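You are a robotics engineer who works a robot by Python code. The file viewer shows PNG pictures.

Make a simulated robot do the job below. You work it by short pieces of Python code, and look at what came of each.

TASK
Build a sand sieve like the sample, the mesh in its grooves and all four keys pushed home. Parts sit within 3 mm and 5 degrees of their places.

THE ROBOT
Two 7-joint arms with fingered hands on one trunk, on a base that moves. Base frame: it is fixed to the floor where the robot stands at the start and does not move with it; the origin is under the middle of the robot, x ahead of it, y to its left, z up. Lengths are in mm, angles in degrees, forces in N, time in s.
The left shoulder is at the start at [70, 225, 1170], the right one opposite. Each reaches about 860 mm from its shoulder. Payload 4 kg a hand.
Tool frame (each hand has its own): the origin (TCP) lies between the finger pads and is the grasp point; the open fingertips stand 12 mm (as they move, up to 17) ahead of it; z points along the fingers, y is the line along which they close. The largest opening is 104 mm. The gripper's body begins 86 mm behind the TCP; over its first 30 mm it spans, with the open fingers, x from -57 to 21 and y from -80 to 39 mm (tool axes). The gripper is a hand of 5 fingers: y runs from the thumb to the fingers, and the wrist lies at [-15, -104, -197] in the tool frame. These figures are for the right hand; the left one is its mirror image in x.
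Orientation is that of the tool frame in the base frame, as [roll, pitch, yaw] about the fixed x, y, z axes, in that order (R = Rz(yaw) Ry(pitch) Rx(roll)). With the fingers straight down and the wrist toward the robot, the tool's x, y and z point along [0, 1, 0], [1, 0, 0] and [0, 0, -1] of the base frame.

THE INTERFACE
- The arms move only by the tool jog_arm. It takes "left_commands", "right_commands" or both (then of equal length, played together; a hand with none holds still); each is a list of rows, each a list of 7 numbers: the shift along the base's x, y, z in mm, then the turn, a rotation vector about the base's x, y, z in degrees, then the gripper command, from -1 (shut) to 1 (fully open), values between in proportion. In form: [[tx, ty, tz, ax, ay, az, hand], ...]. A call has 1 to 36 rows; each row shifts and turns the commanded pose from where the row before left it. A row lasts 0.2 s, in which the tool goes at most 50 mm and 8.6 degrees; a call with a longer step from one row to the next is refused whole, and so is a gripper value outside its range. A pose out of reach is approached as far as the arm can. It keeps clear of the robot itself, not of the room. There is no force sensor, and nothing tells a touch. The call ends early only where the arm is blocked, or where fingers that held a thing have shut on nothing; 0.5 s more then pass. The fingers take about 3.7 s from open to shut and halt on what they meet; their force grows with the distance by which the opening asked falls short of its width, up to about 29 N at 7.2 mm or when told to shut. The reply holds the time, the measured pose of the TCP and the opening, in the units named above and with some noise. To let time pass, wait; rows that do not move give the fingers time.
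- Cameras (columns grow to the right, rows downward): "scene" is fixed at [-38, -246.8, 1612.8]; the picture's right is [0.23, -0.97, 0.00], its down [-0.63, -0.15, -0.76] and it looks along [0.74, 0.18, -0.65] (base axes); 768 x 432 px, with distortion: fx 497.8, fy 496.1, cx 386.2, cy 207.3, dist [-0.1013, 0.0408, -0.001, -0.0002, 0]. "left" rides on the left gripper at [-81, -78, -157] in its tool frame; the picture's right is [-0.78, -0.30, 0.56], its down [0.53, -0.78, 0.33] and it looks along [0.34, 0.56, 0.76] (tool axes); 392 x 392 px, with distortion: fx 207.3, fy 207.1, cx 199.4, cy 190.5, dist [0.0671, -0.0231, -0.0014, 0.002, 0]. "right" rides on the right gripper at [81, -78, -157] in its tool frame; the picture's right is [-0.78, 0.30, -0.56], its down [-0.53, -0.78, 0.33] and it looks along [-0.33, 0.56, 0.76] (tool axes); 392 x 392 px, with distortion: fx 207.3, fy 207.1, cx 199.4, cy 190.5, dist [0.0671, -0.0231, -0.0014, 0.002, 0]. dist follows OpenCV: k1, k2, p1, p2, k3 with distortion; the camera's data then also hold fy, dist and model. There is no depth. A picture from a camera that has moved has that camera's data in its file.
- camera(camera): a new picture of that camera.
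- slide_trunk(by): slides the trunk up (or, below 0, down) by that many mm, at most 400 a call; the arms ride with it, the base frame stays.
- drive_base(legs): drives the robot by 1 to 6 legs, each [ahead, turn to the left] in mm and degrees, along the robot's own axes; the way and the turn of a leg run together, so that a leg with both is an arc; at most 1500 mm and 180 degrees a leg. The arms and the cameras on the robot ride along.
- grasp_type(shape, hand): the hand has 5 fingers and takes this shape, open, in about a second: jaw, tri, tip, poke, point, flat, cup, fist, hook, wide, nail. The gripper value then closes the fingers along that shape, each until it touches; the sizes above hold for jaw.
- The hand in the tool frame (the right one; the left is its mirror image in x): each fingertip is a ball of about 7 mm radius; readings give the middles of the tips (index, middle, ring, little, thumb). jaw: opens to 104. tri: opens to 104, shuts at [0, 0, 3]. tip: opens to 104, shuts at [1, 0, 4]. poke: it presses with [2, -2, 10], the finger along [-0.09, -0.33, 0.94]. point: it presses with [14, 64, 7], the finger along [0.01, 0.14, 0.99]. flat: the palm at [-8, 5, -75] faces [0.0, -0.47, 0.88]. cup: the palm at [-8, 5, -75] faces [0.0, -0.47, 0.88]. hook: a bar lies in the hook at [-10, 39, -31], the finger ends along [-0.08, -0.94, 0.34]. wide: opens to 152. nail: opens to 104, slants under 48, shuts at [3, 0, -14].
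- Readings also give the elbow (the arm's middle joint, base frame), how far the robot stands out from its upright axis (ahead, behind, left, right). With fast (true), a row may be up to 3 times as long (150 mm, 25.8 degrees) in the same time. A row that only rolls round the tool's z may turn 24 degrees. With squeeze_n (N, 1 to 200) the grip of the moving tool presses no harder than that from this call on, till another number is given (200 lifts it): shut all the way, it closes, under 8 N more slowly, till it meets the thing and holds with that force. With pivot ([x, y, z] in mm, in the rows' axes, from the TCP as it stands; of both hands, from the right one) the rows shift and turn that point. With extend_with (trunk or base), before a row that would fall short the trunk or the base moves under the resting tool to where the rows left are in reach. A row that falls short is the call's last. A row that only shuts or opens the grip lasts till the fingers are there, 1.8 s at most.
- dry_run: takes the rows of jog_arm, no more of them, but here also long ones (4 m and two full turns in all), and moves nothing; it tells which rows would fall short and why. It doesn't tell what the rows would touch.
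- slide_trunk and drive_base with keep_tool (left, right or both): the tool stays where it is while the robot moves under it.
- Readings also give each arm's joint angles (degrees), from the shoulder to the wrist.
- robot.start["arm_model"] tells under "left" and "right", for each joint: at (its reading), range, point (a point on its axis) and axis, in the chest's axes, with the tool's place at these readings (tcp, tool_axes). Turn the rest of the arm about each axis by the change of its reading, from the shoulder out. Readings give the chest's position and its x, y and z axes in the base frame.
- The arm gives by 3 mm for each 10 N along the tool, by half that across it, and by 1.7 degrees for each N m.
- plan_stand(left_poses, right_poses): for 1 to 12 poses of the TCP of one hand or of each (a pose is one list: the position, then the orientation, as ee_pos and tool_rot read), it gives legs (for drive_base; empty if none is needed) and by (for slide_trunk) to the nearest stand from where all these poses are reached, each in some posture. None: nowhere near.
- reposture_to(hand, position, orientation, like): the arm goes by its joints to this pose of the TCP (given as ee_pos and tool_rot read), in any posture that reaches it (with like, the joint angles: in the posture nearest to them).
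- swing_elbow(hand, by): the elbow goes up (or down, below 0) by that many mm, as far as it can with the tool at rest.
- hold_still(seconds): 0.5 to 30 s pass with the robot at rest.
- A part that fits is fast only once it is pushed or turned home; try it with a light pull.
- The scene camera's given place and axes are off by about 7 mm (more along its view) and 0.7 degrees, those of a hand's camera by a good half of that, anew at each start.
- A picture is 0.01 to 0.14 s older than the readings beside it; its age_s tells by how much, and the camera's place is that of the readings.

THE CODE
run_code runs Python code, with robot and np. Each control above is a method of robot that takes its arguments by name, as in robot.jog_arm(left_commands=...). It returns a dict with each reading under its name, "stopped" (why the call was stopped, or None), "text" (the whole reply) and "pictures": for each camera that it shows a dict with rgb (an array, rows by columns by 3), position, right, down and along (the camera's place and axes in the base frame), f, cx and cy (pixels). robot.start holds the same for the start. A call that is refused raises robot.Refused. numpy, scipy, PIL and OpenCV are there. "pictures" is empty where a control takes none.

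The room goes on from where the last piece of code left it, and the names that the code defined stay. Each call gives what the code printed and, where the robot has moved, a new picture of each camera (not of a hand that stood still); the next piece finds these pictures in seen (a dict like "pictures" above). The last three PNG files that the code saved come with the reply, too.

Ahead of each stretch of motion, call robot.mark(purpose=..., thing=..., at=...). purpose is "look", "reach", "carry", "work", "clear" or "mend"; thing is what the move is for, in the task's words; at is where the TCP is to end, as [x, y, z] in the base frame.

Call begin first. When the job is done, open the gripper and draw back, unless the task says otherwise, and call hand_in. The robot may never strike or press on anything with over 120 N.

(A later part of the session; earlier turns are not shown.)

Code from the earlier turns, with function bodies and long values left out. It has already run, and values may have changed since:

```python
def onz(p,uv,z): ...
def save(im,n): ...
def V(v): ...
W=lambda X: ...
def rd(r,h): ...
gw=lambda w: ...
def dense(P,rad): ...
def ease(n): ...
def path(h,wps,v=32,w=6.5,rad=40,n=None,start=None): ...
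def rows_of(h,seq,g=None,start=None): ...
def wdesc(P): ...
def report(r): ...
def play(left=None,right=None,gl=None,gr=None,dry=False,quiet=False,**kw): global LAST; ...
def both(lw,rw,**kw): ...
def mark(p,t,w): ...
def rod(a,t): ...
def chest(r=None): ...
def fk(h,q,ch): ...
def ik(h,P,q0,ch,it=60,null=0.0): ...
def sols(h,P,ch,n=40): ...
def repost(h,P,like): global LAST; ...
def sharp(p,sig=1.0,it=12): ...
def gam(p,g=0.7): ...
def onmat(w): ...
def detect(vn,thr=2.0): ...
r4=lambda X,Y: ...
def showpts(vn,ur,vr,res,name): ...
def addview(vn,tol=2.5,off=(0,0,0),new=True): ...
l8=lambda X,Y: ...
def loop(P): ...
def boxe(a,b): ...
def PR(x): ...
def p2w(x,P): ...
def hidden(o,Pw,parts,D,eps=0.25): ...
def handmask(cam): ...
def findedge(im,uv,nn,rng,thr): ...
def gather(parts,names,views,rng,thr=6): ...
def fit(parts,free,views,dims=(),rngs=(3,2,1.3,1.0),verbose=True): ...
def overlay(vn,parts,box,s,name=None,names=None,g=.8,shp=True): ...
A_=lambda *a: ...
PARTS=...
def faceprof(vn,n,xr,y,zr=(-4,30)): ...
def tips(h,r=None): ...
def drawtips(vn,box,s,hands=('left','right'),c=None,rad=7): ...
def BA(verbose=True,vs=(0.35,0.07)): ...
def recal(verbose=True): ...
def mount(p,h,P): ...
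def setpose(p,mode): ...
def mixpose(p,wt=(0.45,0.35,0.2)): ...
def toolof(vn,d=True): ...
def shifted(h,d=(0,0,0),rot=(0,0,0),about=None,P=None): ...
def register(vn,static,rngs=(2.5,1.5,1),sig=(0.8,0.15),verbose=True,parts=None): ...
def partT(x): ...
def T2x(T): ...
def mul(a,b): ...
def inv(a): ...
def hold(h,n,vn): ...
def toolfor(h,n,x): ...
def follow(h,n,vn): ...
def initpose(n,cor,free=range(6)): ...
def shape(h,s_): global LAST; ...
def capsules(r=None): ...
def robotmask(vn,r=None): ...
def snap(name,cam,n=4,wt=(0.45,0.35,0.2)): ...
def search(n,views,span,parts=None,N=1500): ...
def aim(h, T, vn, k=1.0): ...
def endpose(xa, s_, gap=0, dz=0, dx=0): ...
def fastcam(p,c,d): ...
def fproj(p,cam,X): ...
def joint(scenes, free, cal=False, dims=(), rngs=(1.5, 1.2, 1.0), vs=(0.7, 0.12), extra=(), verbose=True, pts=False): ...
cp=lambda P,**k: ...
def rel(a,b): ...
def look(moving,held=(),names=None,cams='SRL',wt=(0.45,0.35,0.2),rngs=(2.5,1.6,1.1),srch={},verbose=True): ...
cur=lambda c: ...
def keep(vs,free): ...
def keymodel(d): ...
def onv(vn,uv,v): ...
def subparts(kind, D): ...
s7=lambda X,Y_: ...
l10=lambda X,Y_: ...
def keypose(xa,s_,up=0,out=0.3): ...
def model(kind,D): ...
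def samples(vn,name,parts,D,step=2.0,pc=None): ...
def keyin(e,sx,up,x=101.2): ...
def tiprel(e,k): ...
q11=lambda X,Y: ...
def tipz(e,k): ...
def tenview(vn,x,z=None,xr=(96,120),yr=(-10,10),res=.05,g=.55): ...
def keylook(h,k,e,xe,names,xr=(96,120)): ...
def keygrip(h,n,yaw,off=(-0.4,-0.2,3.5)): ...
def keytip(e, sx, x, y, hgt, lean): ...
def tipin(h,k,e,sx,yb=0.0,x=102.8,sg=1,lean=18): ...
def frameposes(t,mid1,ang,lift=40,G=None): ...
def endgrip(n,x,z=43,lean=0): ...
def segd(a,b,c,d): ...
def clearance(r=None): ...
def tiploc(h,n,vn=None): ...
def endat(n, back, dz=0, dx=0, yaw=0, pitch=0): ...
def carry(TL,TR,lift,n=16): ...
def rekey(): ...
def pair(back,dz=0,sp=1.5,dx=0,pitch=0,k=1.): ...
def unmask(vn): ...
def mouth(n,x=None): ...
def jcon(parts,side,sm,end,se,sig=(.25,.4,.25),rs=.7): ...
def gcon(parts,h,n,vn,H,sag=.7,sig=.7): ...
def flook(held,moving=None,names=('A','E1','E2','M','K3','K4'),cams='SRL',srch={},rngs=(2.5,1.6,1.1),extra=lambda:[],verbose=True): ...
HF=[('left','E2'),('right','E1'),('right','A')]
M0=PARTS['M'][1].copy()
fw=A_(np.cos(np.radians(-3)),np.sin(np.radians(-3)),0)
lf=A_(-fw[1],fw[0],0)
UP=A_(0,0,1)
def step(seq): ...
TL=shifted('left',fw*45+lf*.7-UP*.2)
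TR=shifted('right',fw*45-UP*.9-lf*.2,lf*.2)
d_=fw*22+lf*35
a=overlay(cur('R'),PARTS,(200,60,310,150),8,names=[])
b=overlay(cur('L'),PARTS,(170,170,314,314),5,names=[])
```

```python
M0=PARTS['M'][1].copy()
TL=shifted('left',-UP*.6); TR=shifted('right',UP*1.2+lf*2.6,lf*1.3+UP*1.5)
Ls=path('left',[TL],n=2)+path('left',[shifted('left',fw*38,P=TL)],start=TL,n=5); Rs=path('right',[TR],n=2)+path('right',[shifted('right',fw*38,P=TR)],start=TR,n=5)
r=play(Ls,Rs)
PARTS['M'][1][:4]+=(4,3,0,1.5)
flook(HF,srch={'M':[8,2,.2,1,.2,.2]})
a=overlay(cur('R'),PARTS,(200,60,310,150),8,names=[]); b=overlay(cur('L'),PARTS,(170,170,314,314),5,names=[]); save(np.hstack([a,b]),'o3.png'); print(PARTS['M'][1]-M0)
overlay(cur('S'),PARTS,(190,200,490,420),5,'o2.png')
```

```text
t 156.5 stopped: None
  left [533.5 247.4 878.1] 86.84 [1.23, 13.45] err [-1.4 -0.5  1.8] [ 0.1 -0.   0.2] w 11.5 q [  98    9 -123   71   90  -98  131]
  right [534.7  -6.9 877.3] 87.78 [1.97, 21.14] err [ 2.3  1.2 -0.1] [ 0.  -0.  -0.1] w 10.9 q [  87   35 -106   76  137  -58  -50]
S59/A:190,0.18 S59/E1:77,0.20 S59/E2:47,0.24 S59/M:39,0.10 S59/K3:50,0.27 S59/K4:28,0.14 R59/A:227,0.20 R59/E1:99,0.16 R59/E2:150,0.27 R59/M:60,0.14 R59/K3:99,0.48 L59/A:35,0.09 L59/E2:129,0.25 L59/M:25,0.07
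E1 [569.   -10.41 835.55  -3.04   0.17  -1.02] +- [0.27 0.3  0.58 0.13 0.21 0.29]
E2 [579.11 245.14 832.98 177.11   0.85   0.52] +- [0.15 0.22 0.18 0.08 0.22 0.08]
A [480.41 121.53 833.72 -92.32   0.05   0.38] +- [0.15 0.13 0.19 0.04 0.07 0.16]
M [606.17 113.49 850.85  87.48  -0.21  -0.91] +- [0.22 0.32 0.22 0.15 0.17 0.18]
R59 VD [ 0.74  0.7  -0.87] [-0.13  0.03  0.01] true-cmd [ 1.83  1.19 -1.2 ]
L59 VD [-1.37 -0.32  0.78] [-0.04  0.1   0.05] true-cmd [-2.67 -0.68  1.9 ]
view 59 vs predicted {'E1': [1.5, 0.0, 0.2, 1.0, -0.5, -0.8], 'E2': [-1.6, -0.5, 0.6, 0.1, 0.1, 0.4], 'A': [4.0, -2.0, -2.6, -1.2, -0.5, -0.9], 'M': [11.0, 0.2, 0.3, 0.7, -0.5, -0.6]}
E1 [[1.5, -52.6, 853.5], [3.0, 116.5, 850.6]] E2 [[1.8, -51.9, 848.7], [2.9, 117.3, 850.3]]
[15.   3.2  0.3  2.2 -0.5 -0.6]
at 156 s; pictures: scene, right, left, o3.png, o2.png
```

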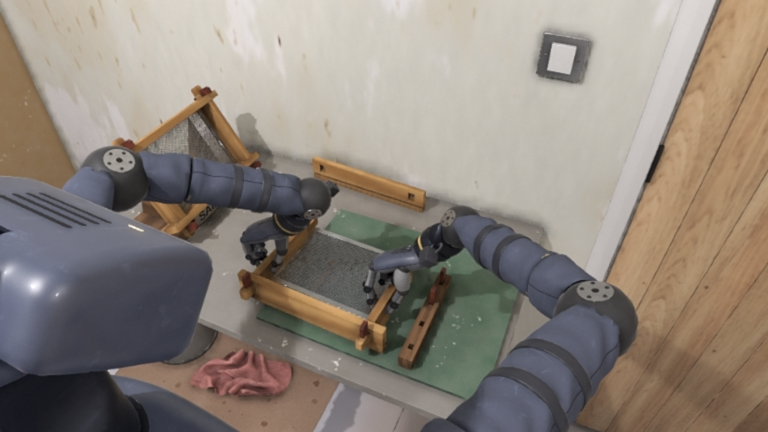

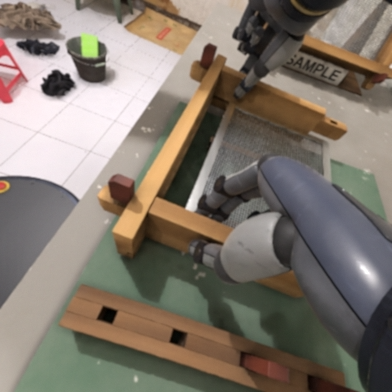

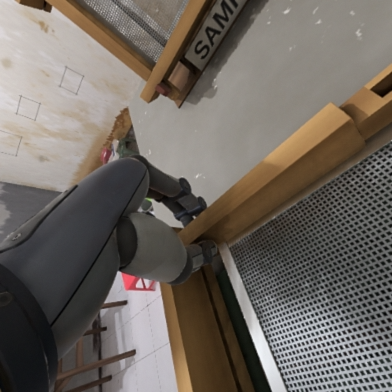

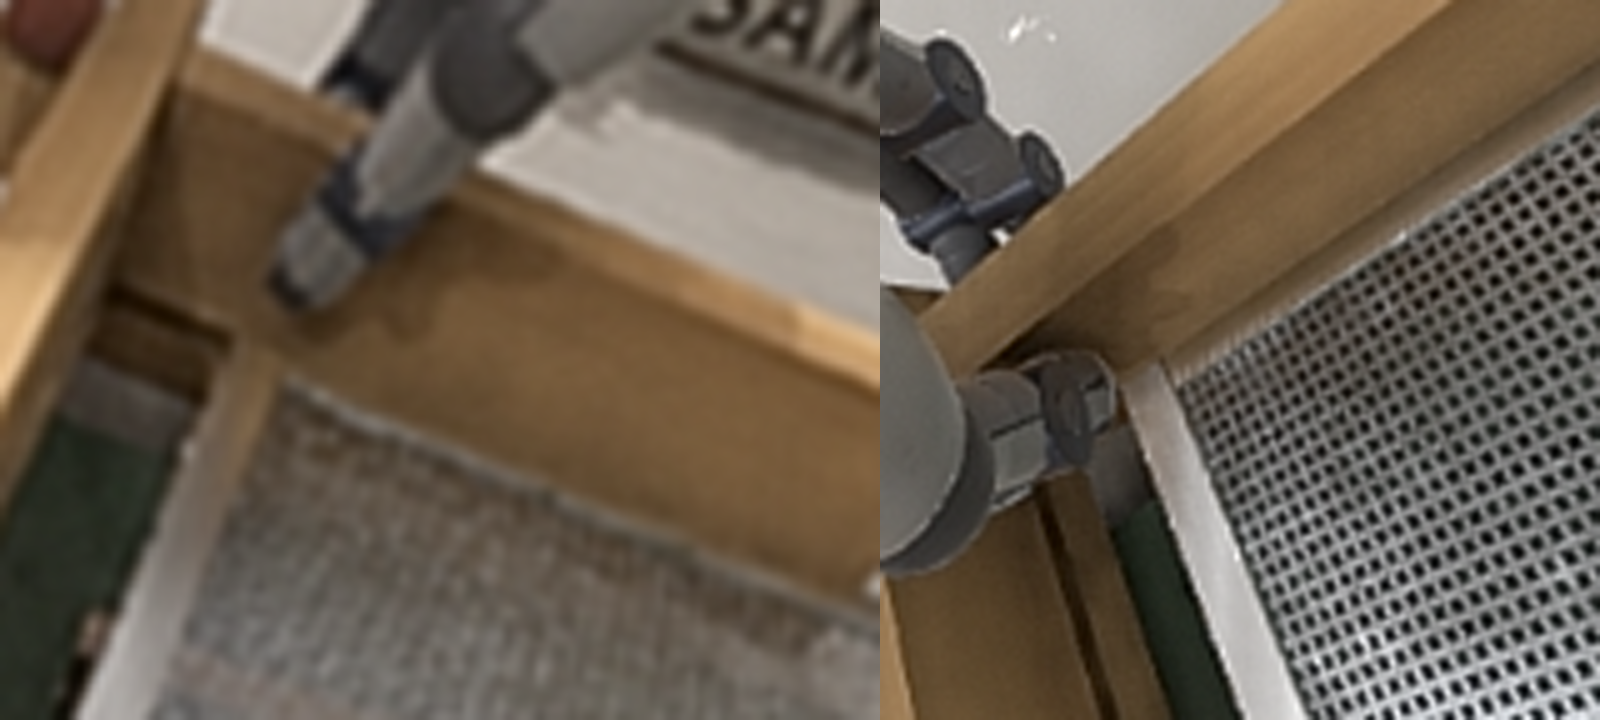

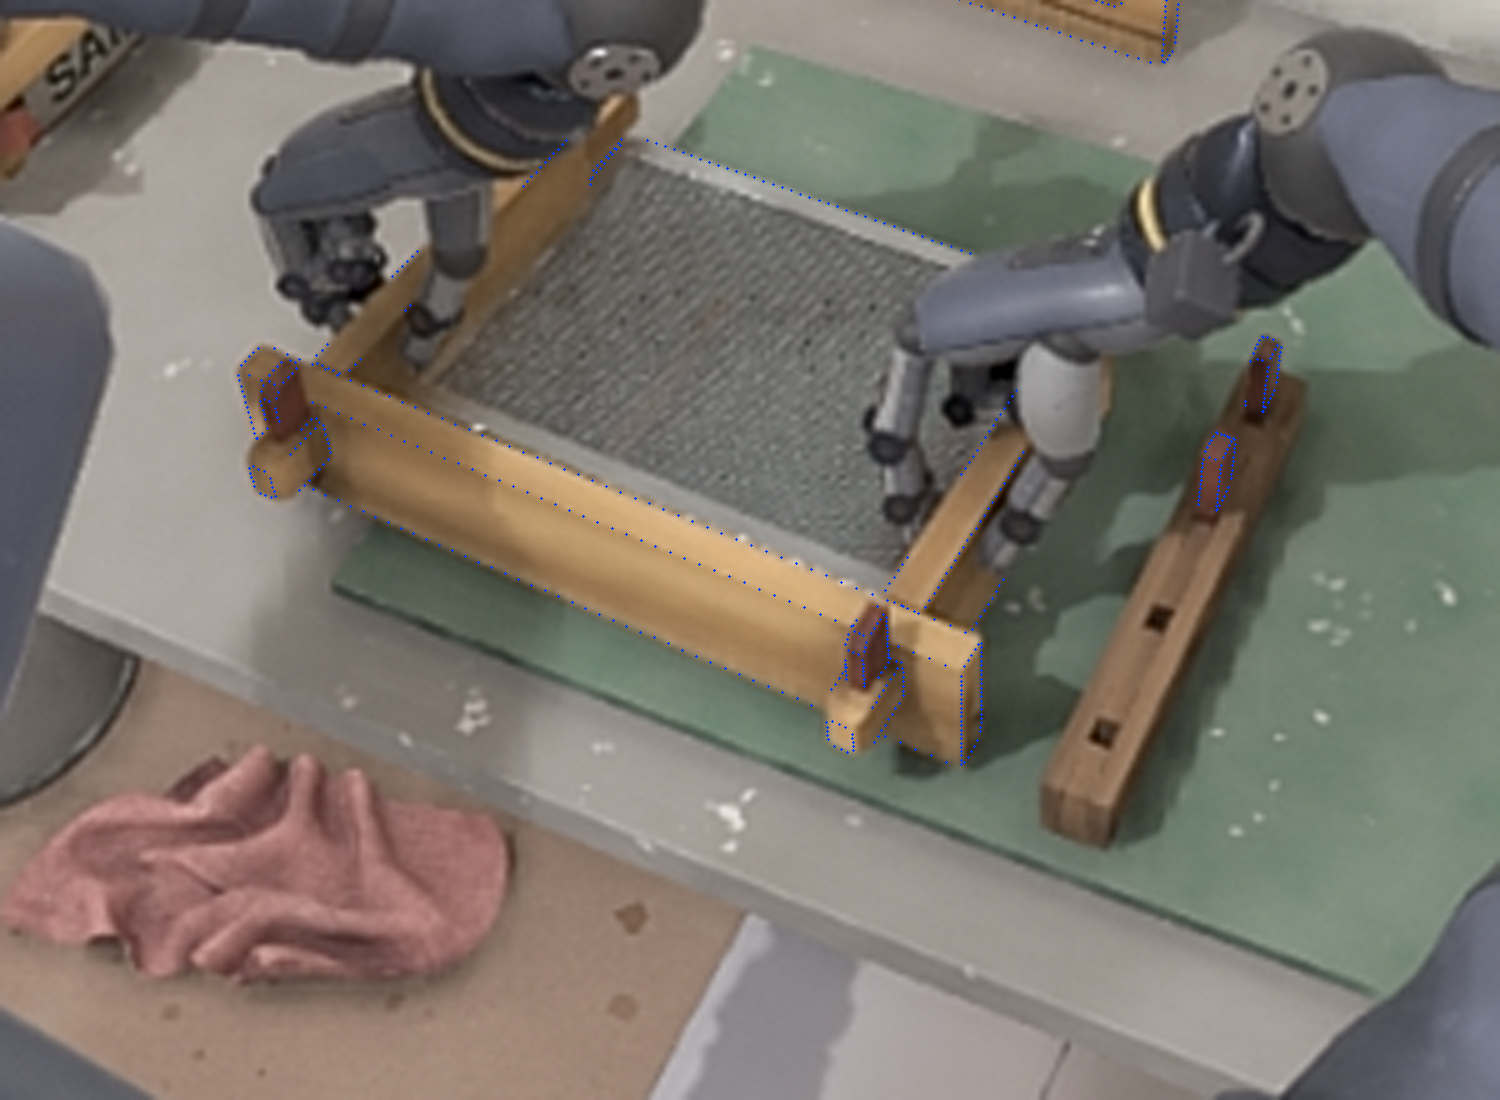

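```python
print([W(onz(V('S59'),p,850)) for p in((313,291),(333,261))])
M0=PARTS['M'][1].copy()
TL=shifted('left',UP*.5); TR=shifted('right',-UP*1.4-lf*.3,lf*1.)
sq=[(0,3),(-6,4.5),(-18,4.5),(-31,4.5),(-38,3),(-38,0),(-32,0),(-24,0)]
mark('work','frame onto the mesh',W(TL[0]))
r=play([shifted('left',fw*a+UP*z,P=TL) for a,z in sq],[shifted('right',fw*a+UP*z,P=TR) for a,z in sq])
PARTS['M'][1][:3]+=-fw*35
flook(HF,srch={'M':[8,1,.2,.5,.2,.2]})
a=overlay(cur('R'),PARTS,(200,60,310,150),8,names=[]); b=overlay(cur('L'),PARTS,(170,220,314,364),5,names=[]); save(np.hstack([a,b]),'o3.png'); print(PARTS['M'][1]-M0)
```

```text
[array([532.7, 143.6, 850. ]), array([622.6, 146.5, 850. ])]
t 158.7 stopped: None
  left [509.9 249.9 879. ] 86.84 [1.23, 13.45] err [-1.   0.7  2.2] [ 0.1 -0.   0.2] w 10.7 q [ 100   12 -123   78   90  -98  135]
  right [510.   -5.2 875.5] 87.88 [1.86, 22.15] err [ 1.6  2.  -0.5] [-0.1 -0.   0. ] w 10.9 q [  88   37 -108   82  137  -55  -48]
S60/A:193,0.12 S60/E1:75,0.22 S60/E2:51,0.27 S60/M:43,0.16 S60/K3:20,0.17 S60/K4:39,0.38 R60/A:228,0.21 R60/E1:99,0.13 R60/E2:150,0.24 R60/M:44,0.21 R60/K3:29,0.47 L60/A:32,0.11 L60/E2:139,0.22 L60/M:4,0.15
E1 [545.55  -8.52 834.92  -3.01   0.51  -1.53] +- [0.27 0.3  0.57 0.13 0.21 0.28]
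E2 [556.05 247.3  833.42 177.4    0.65   0.26] +- [0.16 0.24 0.2  0.09 0.22 0.08]
A [457.19 123.47 833.08 -92.45   0.31   0.1 ] +- [0.18 0.13 0.22 0.04 0.07 0.17]
M [589.62 115.51 850.22  88.47   0.1   -0.62] +- [0.26 0.44 0.27 0.19 0.19 0.23]
R60 VD [ 1.23  0.78 -0.4 ] [-0.07  0.06 -0.02] true-cmd [ 1.97  1.67 -0.52]
L60 VD [-1.05 -0.08  0.47] [-0.05  0.11  0.06] true-cmd [-1.86  0.2   1.65]
view 60 vs predicted {'E1': [2.2, 0.9, 0.2, 0.0, 0.2, -1.5], 'E2': [-1.4, -0.2, 0.7, 0.4, -0.2, -0.1], 'A': [2.5, 0.9, -1.8, -0.1, 0.1, -1.3], 'M': [18.4, 0.2, -0.6, 1.0, 0.3, 0.3]}
E1 [[0.2, -43.4, 853.6], [4.6, 125.7, 849.2]] E2 [[1.4, -47.6, 849.5], [4.5, 121.6, 850.3]]
[-16.5   2.   -0.6   1.    0.3   0.3]
at 159 s; pictures: scene, right, left, o3.png
```

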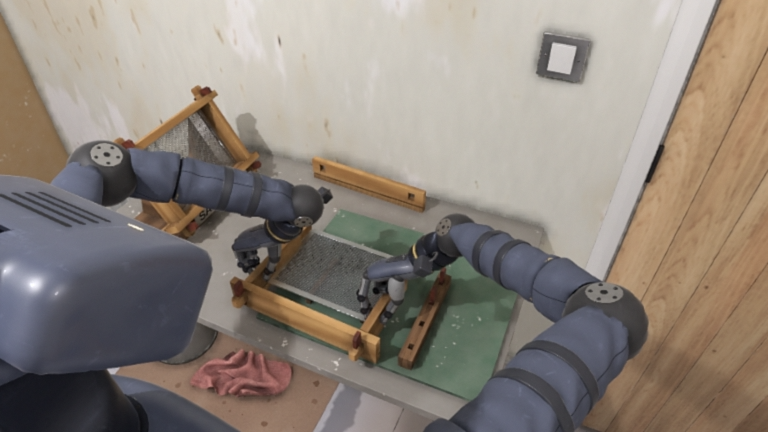

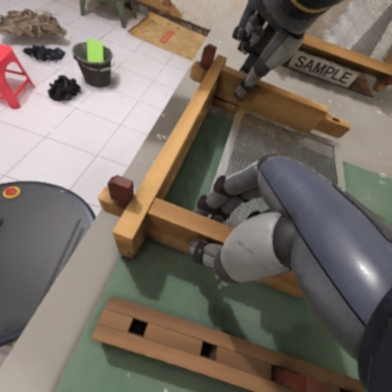

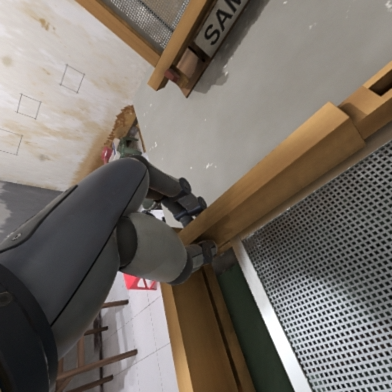

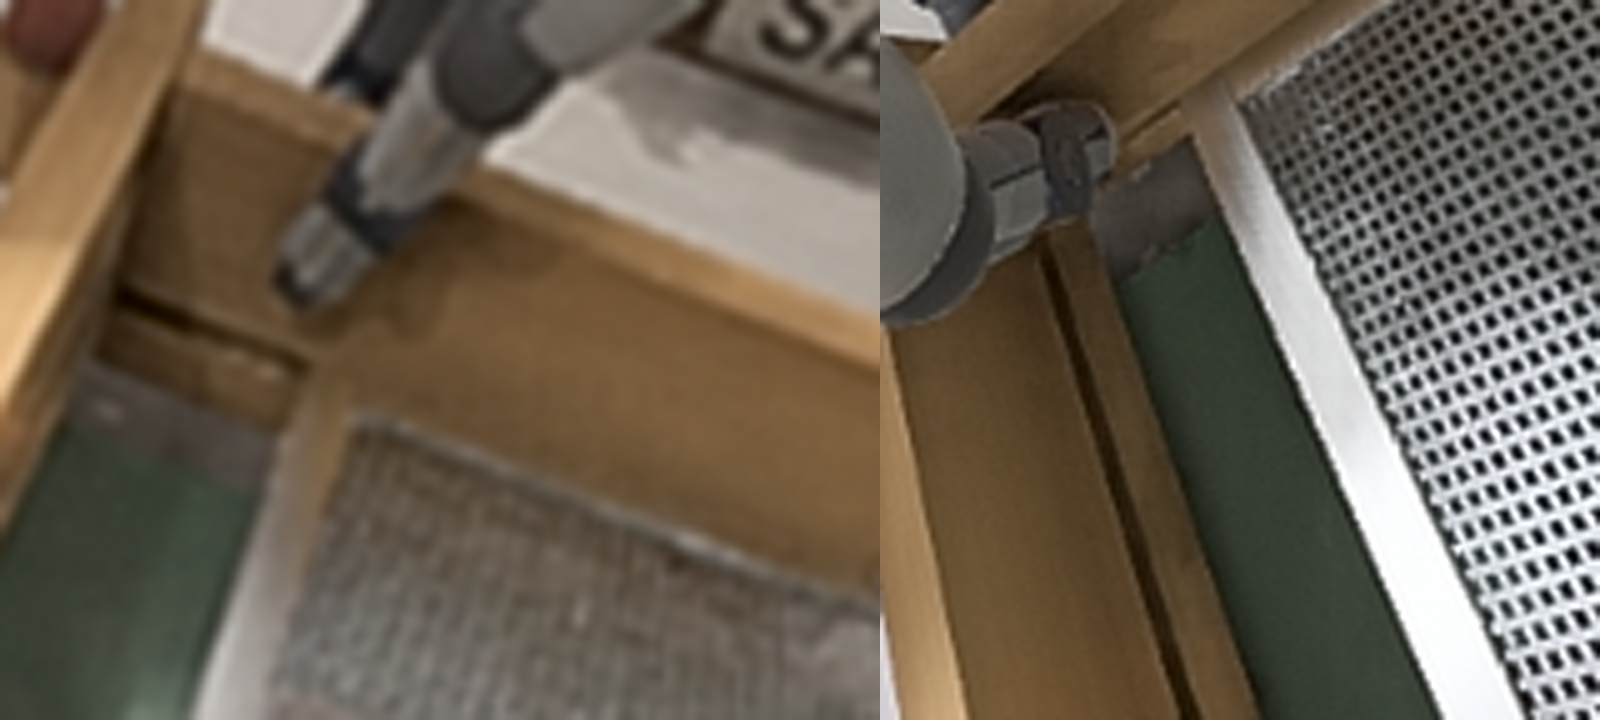

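```python
vs=[cur(c) for c in 'SRL']
for du in(596,603,610):
    PARTS['M'][1][:]=(du,115,851,87.4,0,0); search('M',vs,[4,1,.3,.5,.3,.3])
    joint({v:(PARTS,['M']) for v in vs},[(PARTS['M'][1],[5,5,1,2,1,1])],rngs=(2,1.5,1.1))
print(mouth('E1'),mouth('E2'))
overlay(cur('S'),PARTS,(190,200,490,420),5,'o2.png')
a=overlay(cur('R'),PARTS,(150,70,360,230),5,names=['M']); b=overlay(cur('L'),PARTS,(170,126,392,392),3,names=['M']); save(np.hstack([a[:798],b]),'o3.png')
```

```text
S60/M:86,0.14 R60/M:51,0.09 L60/M:25,0.11
M [601.02 115.28 851.03  88.09  -0.02  -0.2 ] +- [0.25 0.39 0.37 0.17 0.23 0.18]
R60 VD [ 0.83  0.66 -0.38] [-0.08  0.02 -0.04] true-cmd [ 1.72  1.51 -0.5 ]
L60 VD [-0.94 -0.35  0.62] [-0.06  0.13  0.05] true-cmd [-1.77 -0.06  1.83]
S60/M:85,0.12 R60/M:51,0.10 L60/M:25,0.10
M [601.09 115.25 850.83  88.11   0.08  -0.21] +- [0.25 0.39 0.37 0.17 0.23 0.18]
R60 VD [ 0.86  0.67 -0.39] [-0.08  0.02 -0.03] true-cmd [ 1.74  1.52 -0.51]
L60 VD [-0.87 -0.37  0.54] [-0.04  0.13  0.06] true-cmd [-1.73 -0.07  1.78]
S60/M:85,0.13 R60/M:51,0.11 L60/M:25,0.11
M [601.08 115.25 850.87  88.11   0.07  -0.21] +- [0.25 0.39 0.37 0.17 0.23 0.18]
R60 VD [ 0.85  0.67 -0.39] [-0.08  0.02 -0.03] true-cmd [ 1.73  1.52 -0.51]
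L60 VD [-0.88 -0.37  0.55] [-0.04  0.13  0.06] true-cmd [-1.74 -0.07  1.79]
[[  0.4 -32.7 853.6]
 [  3.7 136.4 849.2]] [[  1.5 -35.3 849.5]
 [  3.6 133.9 850.3]]
at 159 s; pictures: o2.png, o3.png
```

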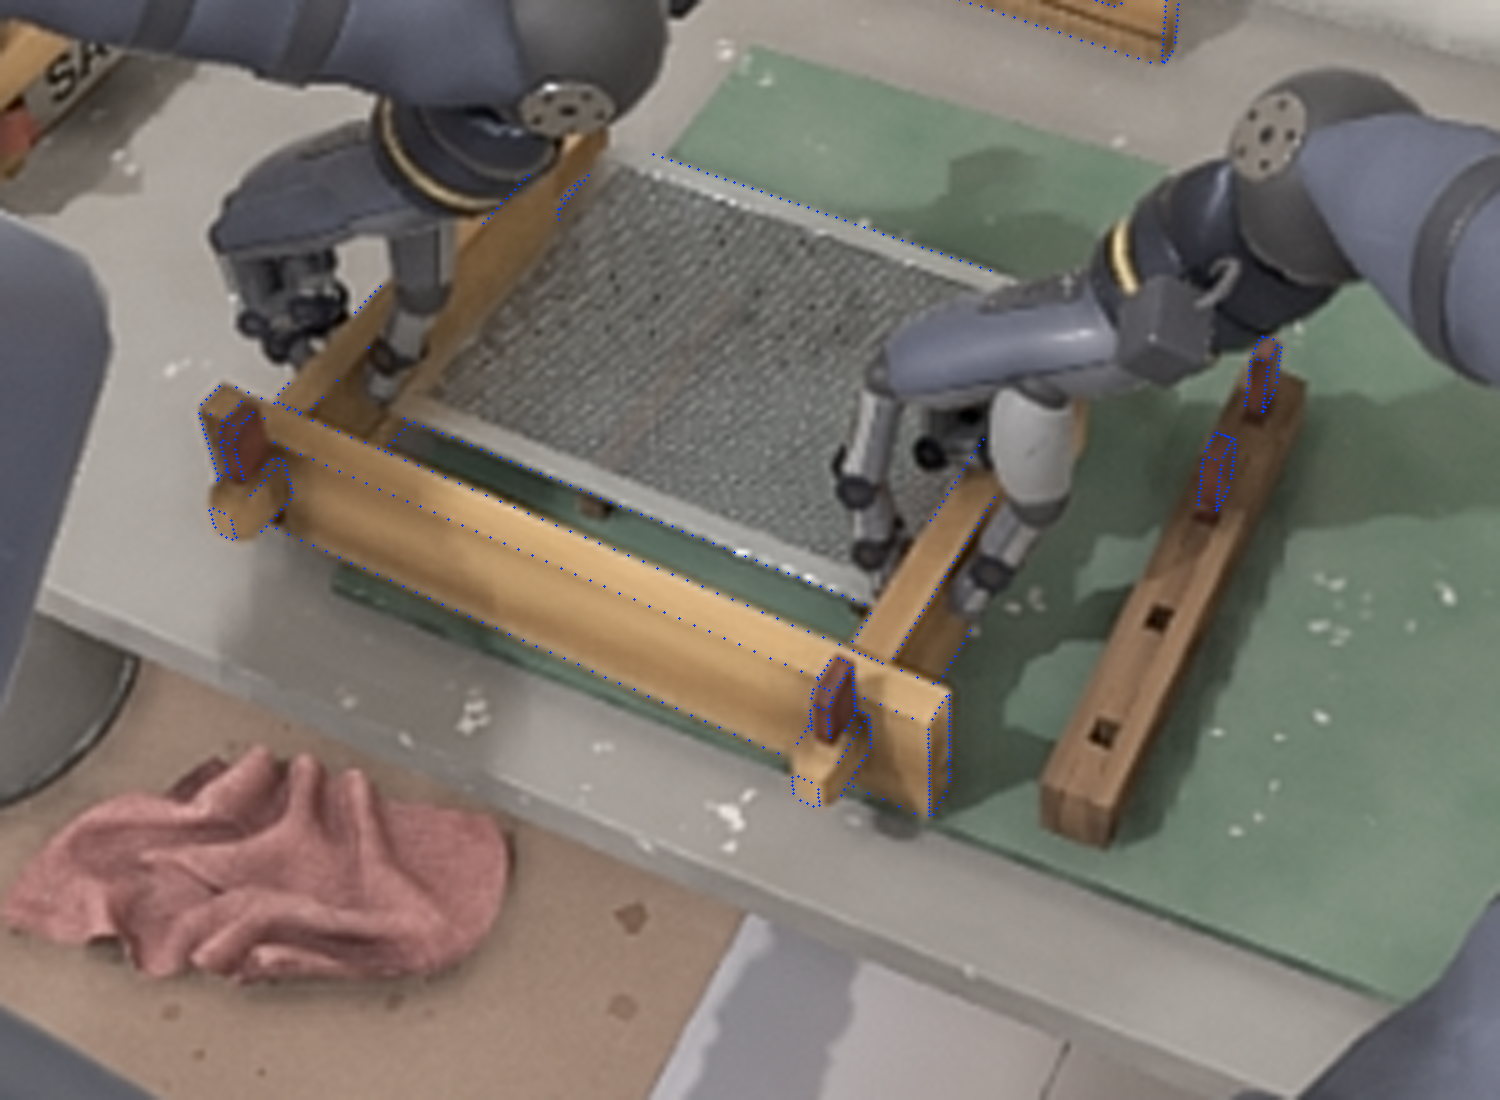

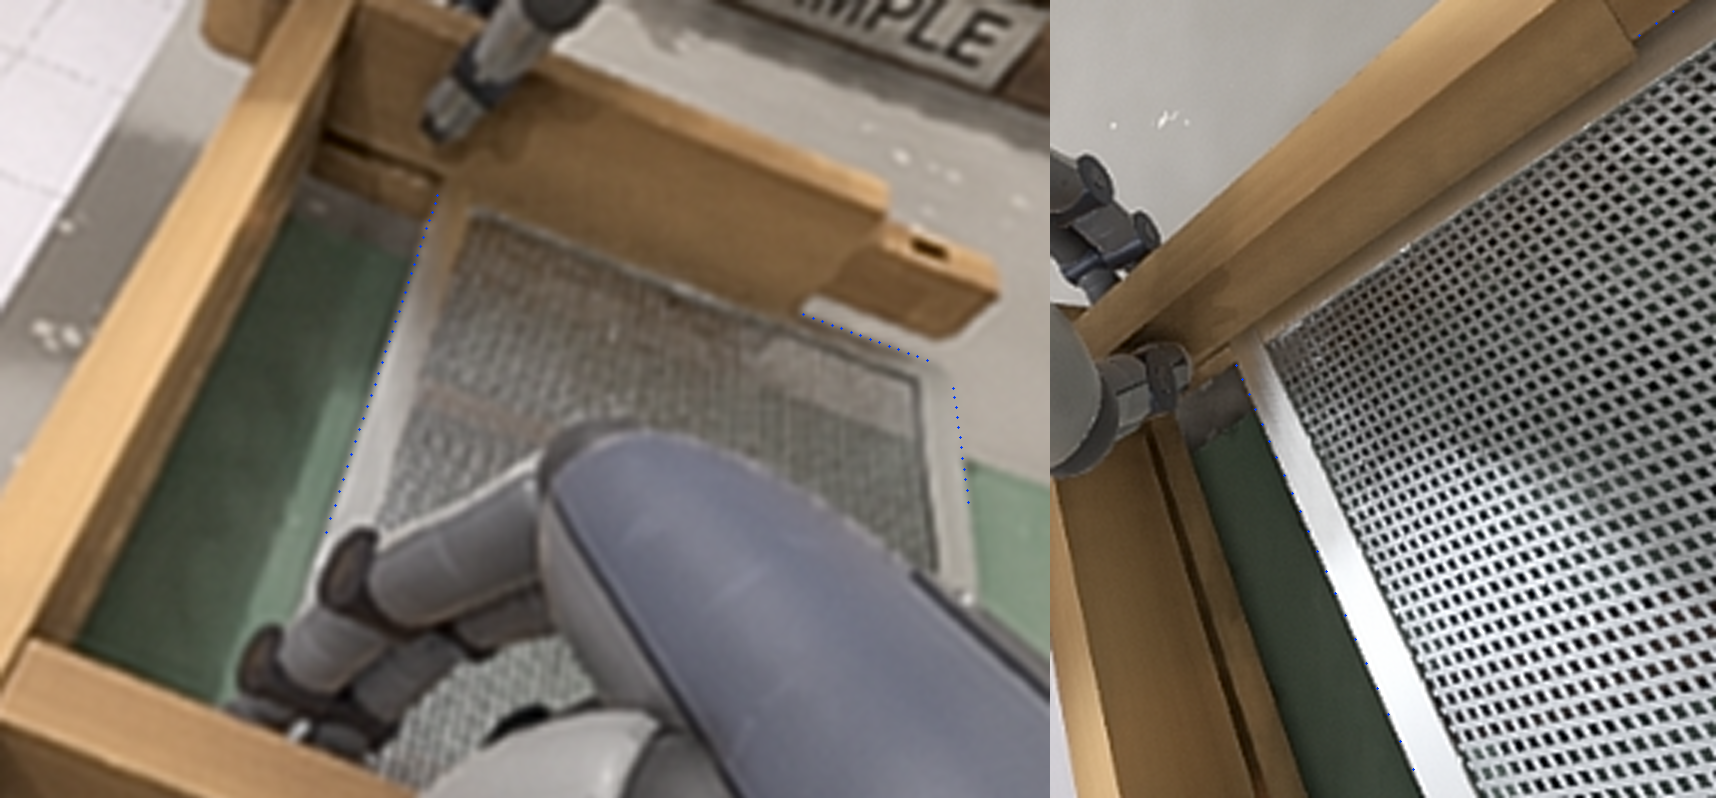

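```python
print([W(onz(V('S60'),p,z)) for p,z in(((308.7,303),830.2),((339,258),850))])
M0=PARTS['M'][1].copy()
r=step([(2,.2,-.4,-.4,-1.3),(9,.2,-.4,-.4,-1.3),(20,.2,-.4,-.4,-1.3),(31,.2,-.4,-.4,-1.3),(37,.2,-.4,-.4,-1.3)])
PARTS['M'][1][:3]+=fw*3
flook(HF,srch={'M':[5,1,.2,.5,.2,.2]})
print(PARTS['M'][1]-M0)
overlay(cur('S'),PARTS,(190,200,490,420),5,'o2.png')
a=overlay(cur('R'),PARTS,(150,70,360,230),5,names=['M']); b=overlay(cur('L'),PARTS,(170,126,392,392),3,names=['M']); save(np.hstack([a[:798],b]),'o3.png')
```

```text
[array([515.6, 145.9, 830.2]), array([635.7, 139. , 850. ])]
t 160.2 stopped: None
  left [545.9 246.6 878. ] 86.85 [1.13, 13.46] err [-2.  -0.8  1.6] [-0.2  0.   0.3] w 10.7 q [  97    8 -122   66   90  -98  128]
  right [547.6  -8.6 875.3] 87.86 [2.44, 22.23] err [2.2 0.9 0.6] [ 0.3  0.1 -0.1] w 11.0 q [  86   34 -105   71  139  -61  -53]
S61/A:191,0.13 S61/E1:76,0.13 S61/E2:46,0.23 S61/M:36,0.11 S61/K3:50,0.40 S61/K4:30,0.21 R61/A:225,0.20 R61/E1:95,0.19 R61/E2:146,0.27 R61/M:59,0.11 R61/K3:141,0.45 R61/K4:28,0.41 L61/A:17,0.08 L61/E2:134,0.26 L61/M:23,0.12
E1 [582.4  -11.25 835.03  -2.9    0.81  -1.61] +- [0.26 0.35 0.57 0.13 0.25 0.28]
E2 [591.69 245.   832.47 177.91   0.71   0.13] +- [0.15 0.23 0.18 0.08 0.24 0.08]
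A [493.56 120.19 832.42 -92.14   0.08  -0.24] +- [0.18 0.13 0.19 0.04 0.07 0.19]
M [600.9  114.76 850.84  88.06  -0.16  -0.77] +- [0.23 0.38 0.23 0.14 0.17 0.19]
R61 VD [ 1.28  0.51 -0.44] [0.05 0.06 0.01] true-cmd [ 1.87  1.35 -0.  ]
L61 VD [-1.85 -0.01  0.21] [-0.08  0.13  0.04] true-cmd [-3.24 -0.75  1.14]
view 61 vs predicted {'E1': [1.1, 0.3, 0.5, 0.1, -0.1, -0.1], 'E2': [-2.2, 0.1, 0.2, 0.5, -0.0, -0.1], 'A': [0.6, -0.3, -1.2, 0.3, -0.7, -0.3], 'M': [-3.2, -0.3, -0.0, -0.0, -0.2, -0.6]}
E1 [[-0.5, -69.9, 853.8], [2.4, 99.2, 849.2]] E2 [[1.7, -71.0, 848.7], [2.1, 98.2, 849.2]]
[-0.2 -0.5 -0.  -0.  -0.2 -0.6]
at 160 s; pictures: scene, right, left, o2.png, o3.png
```

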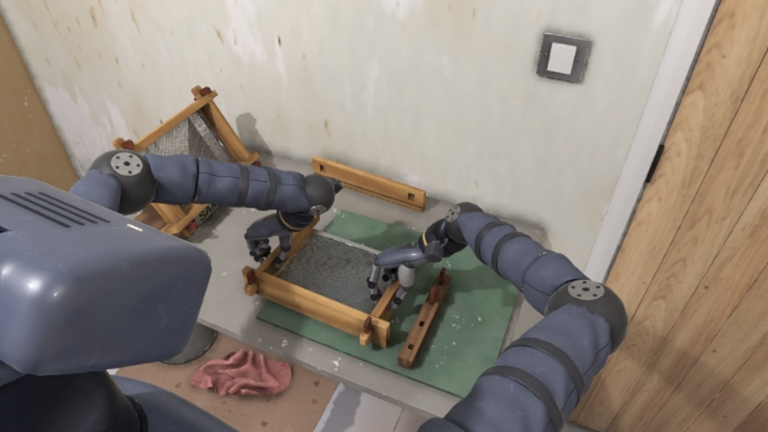

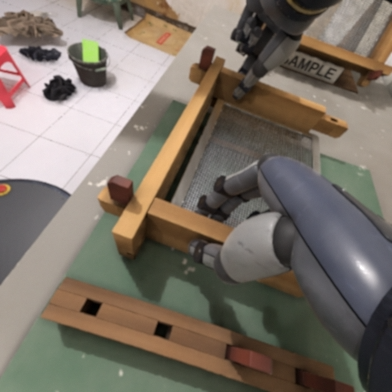

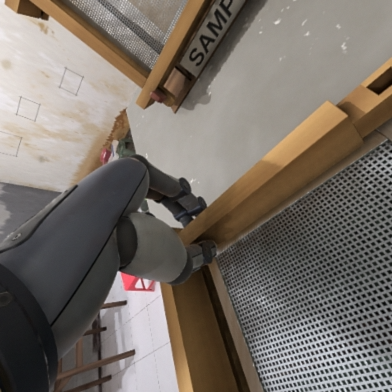

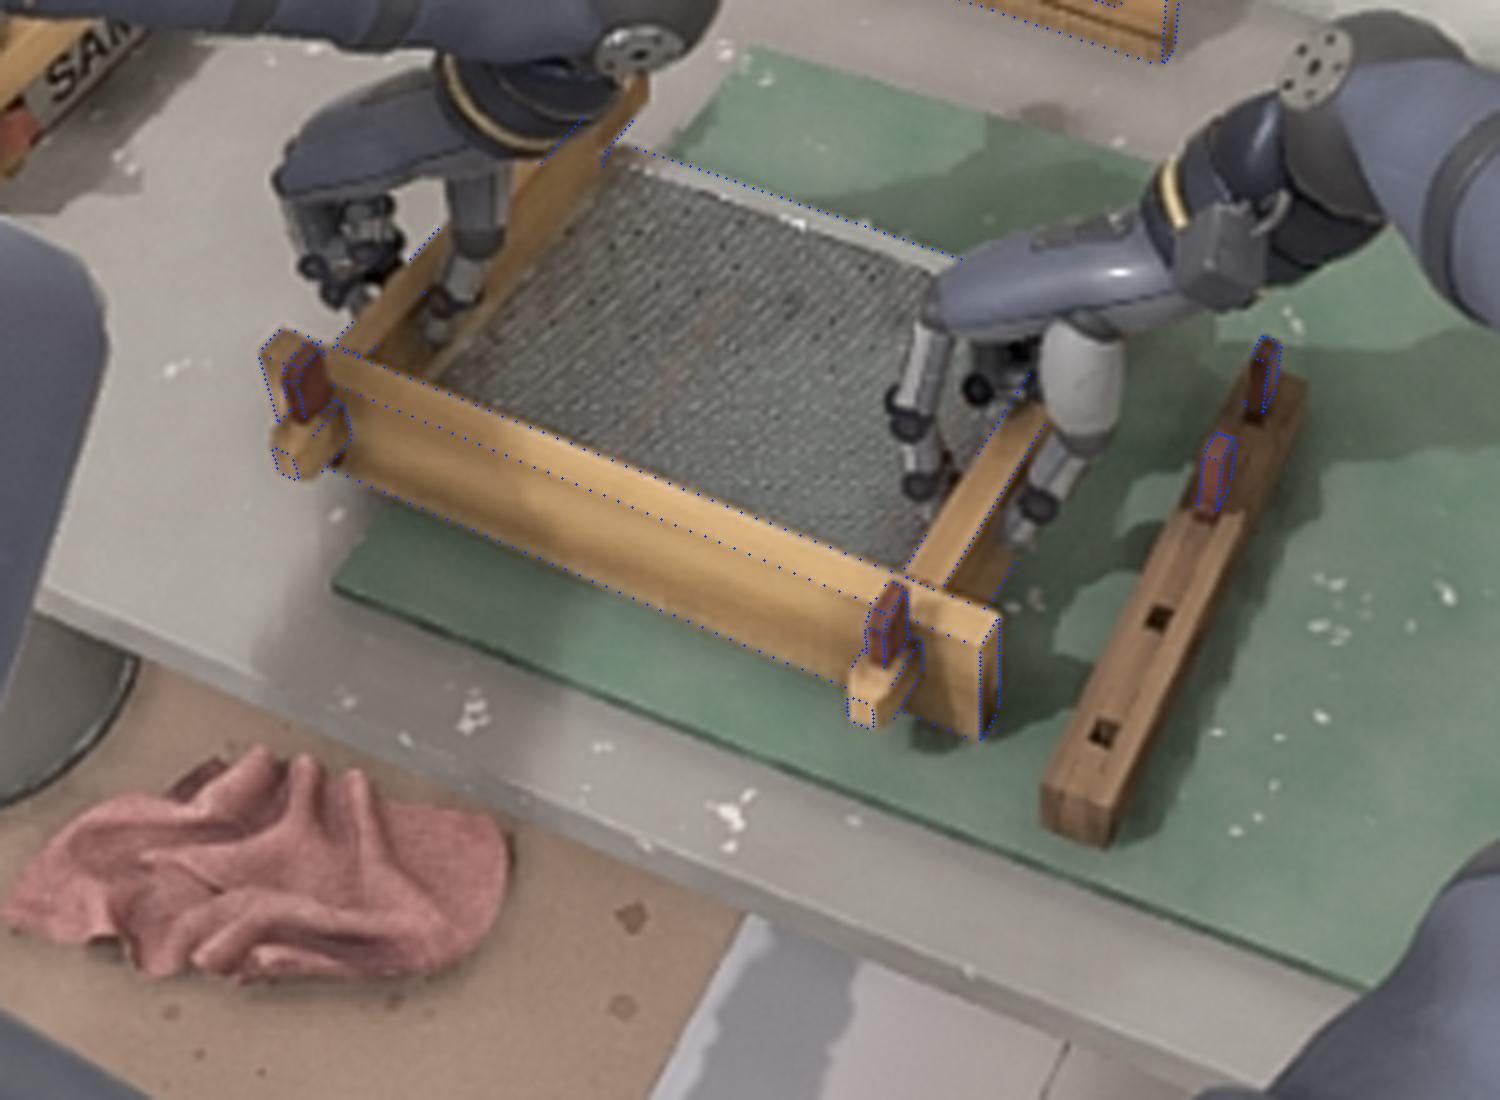

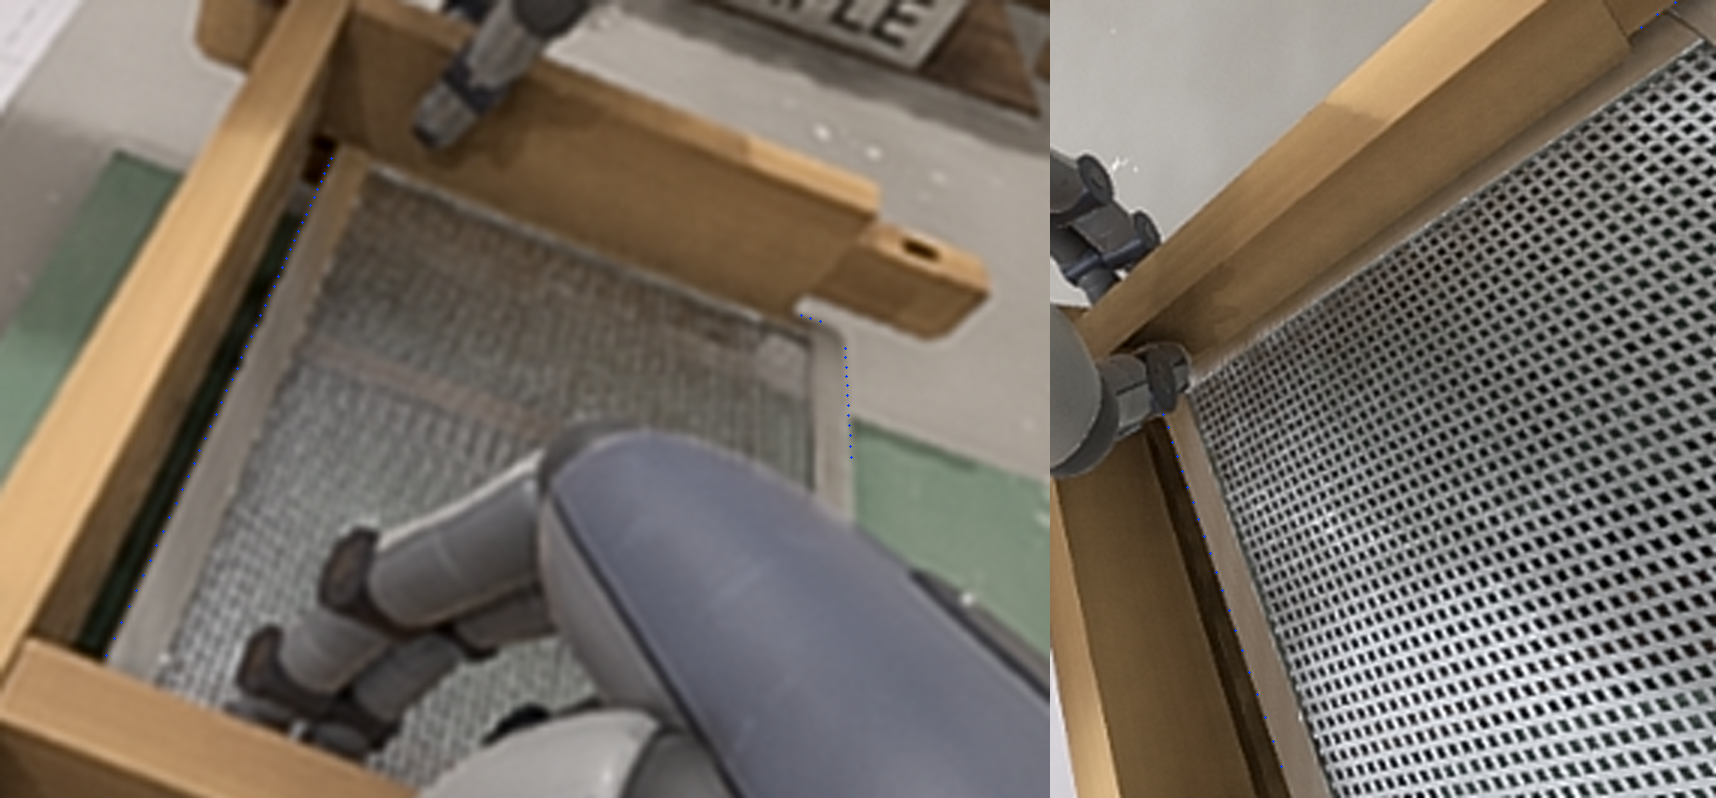

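```python
M0=PARTS['M'][1].copy()
r=step([(3,0,.4,0,.3),(7,0,.9,0,.7),(10,0,1,0,.8),(13,0,1,0,.8)])
flook(HF,names=('A','E1','E2','M'),srch={'M':[1.5,.5,.2,.3,.2,.2]})
print(PARTS['M'][1]-M0,rel('A','M'))
a=overlay(cur('R'),PARTS,(150,70,360,230),5,names=[]); b=overlay(cur('L'),PARTS,(170,126,392,392),3,names=[]); save(np.hstack([a[:798],b]),'o3.png')
```

```text
t 161.4 stopped: None
  left [558.7 244.7 878.2] 86.84 [1.23, 13.45] err [-2.1 -2.1  0.8] [-0.2  0.   0.2] w 11.8 q [  96    6 -122   62   89  -98  125]
  right [560.3  -8.8 875.4] 87.86 [2.44, 22.23] err [ 2.   1.4 -0.1] [ 0.2  0.1 -0.1] w 11.0 q [  85   32 -104   67  139  -63  -54]
S62/A:189,0.15 S62/E1:75,0.16 S62/E2:55,0.43 S62/M:34,0.14 R62/A:185,0.25 R62/E1:107,0.13 R62/E2:138,0.22 R62/M:10,0.10 L62/A:18,0.07 L62/E2:38,0.41 L62/M:1,1.15
E1 [594.19 -12.35 835.45  -3.29   0.71  -1.35] +- [0.26 0.33 0.57 0.14 0.22 0.28]
E2 [604.08 244.77 833.09 177.89   0.91   1.03] +- [0.15 0.38 0.2  0.1  0.41 0.09]
A [505.   120.19 833.97 -92.38   0.42   1.05] +- [0.23 0.14 0.2  0.05 0.07 0.24]
M [596.67 113.2  850.29  87.08  -0.51  -0.16] +- [0.74 4.99 0.29 0.38 0.27 0.28]
R62 VD [0.17 0.55 0.34] [-0.08  0.06  0.06] true-cmd [0.79 1.1  0.02]
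L62 VD [-0.67 -0.68  0.11] [ 0.08  0.37 -0.06] true-cmd [-2.88 -1.24  1.58]
view 62 vs predicted {'E1': [-0.3, 0.2, -0.3, -0.3, -0.1, 0.3], 'E2': [-2.5, 0.5, 0.0, 0.0, 0.0, 1.1], 'A': [-0.7, 1.2, 1.1, -0.2, 0.4, 1.4], 'M': [-4.2, -1.6, -0.5, -1.0, -0.3, 0.6]}
E1 [[1.4, -88.1, 853.9], [2.5, 81.0, 850.0]] E2 [[5.0, -85.6, 848.0], [2.6, 83.6, 851.2]]
[-4.2 -1.6 -0.5 -1.  -0.3  0.6] [  3.1  91.6  18.1 179.5   1.3  -0.9]
at 161 s; pictures: scene, right, left, o3.png
```

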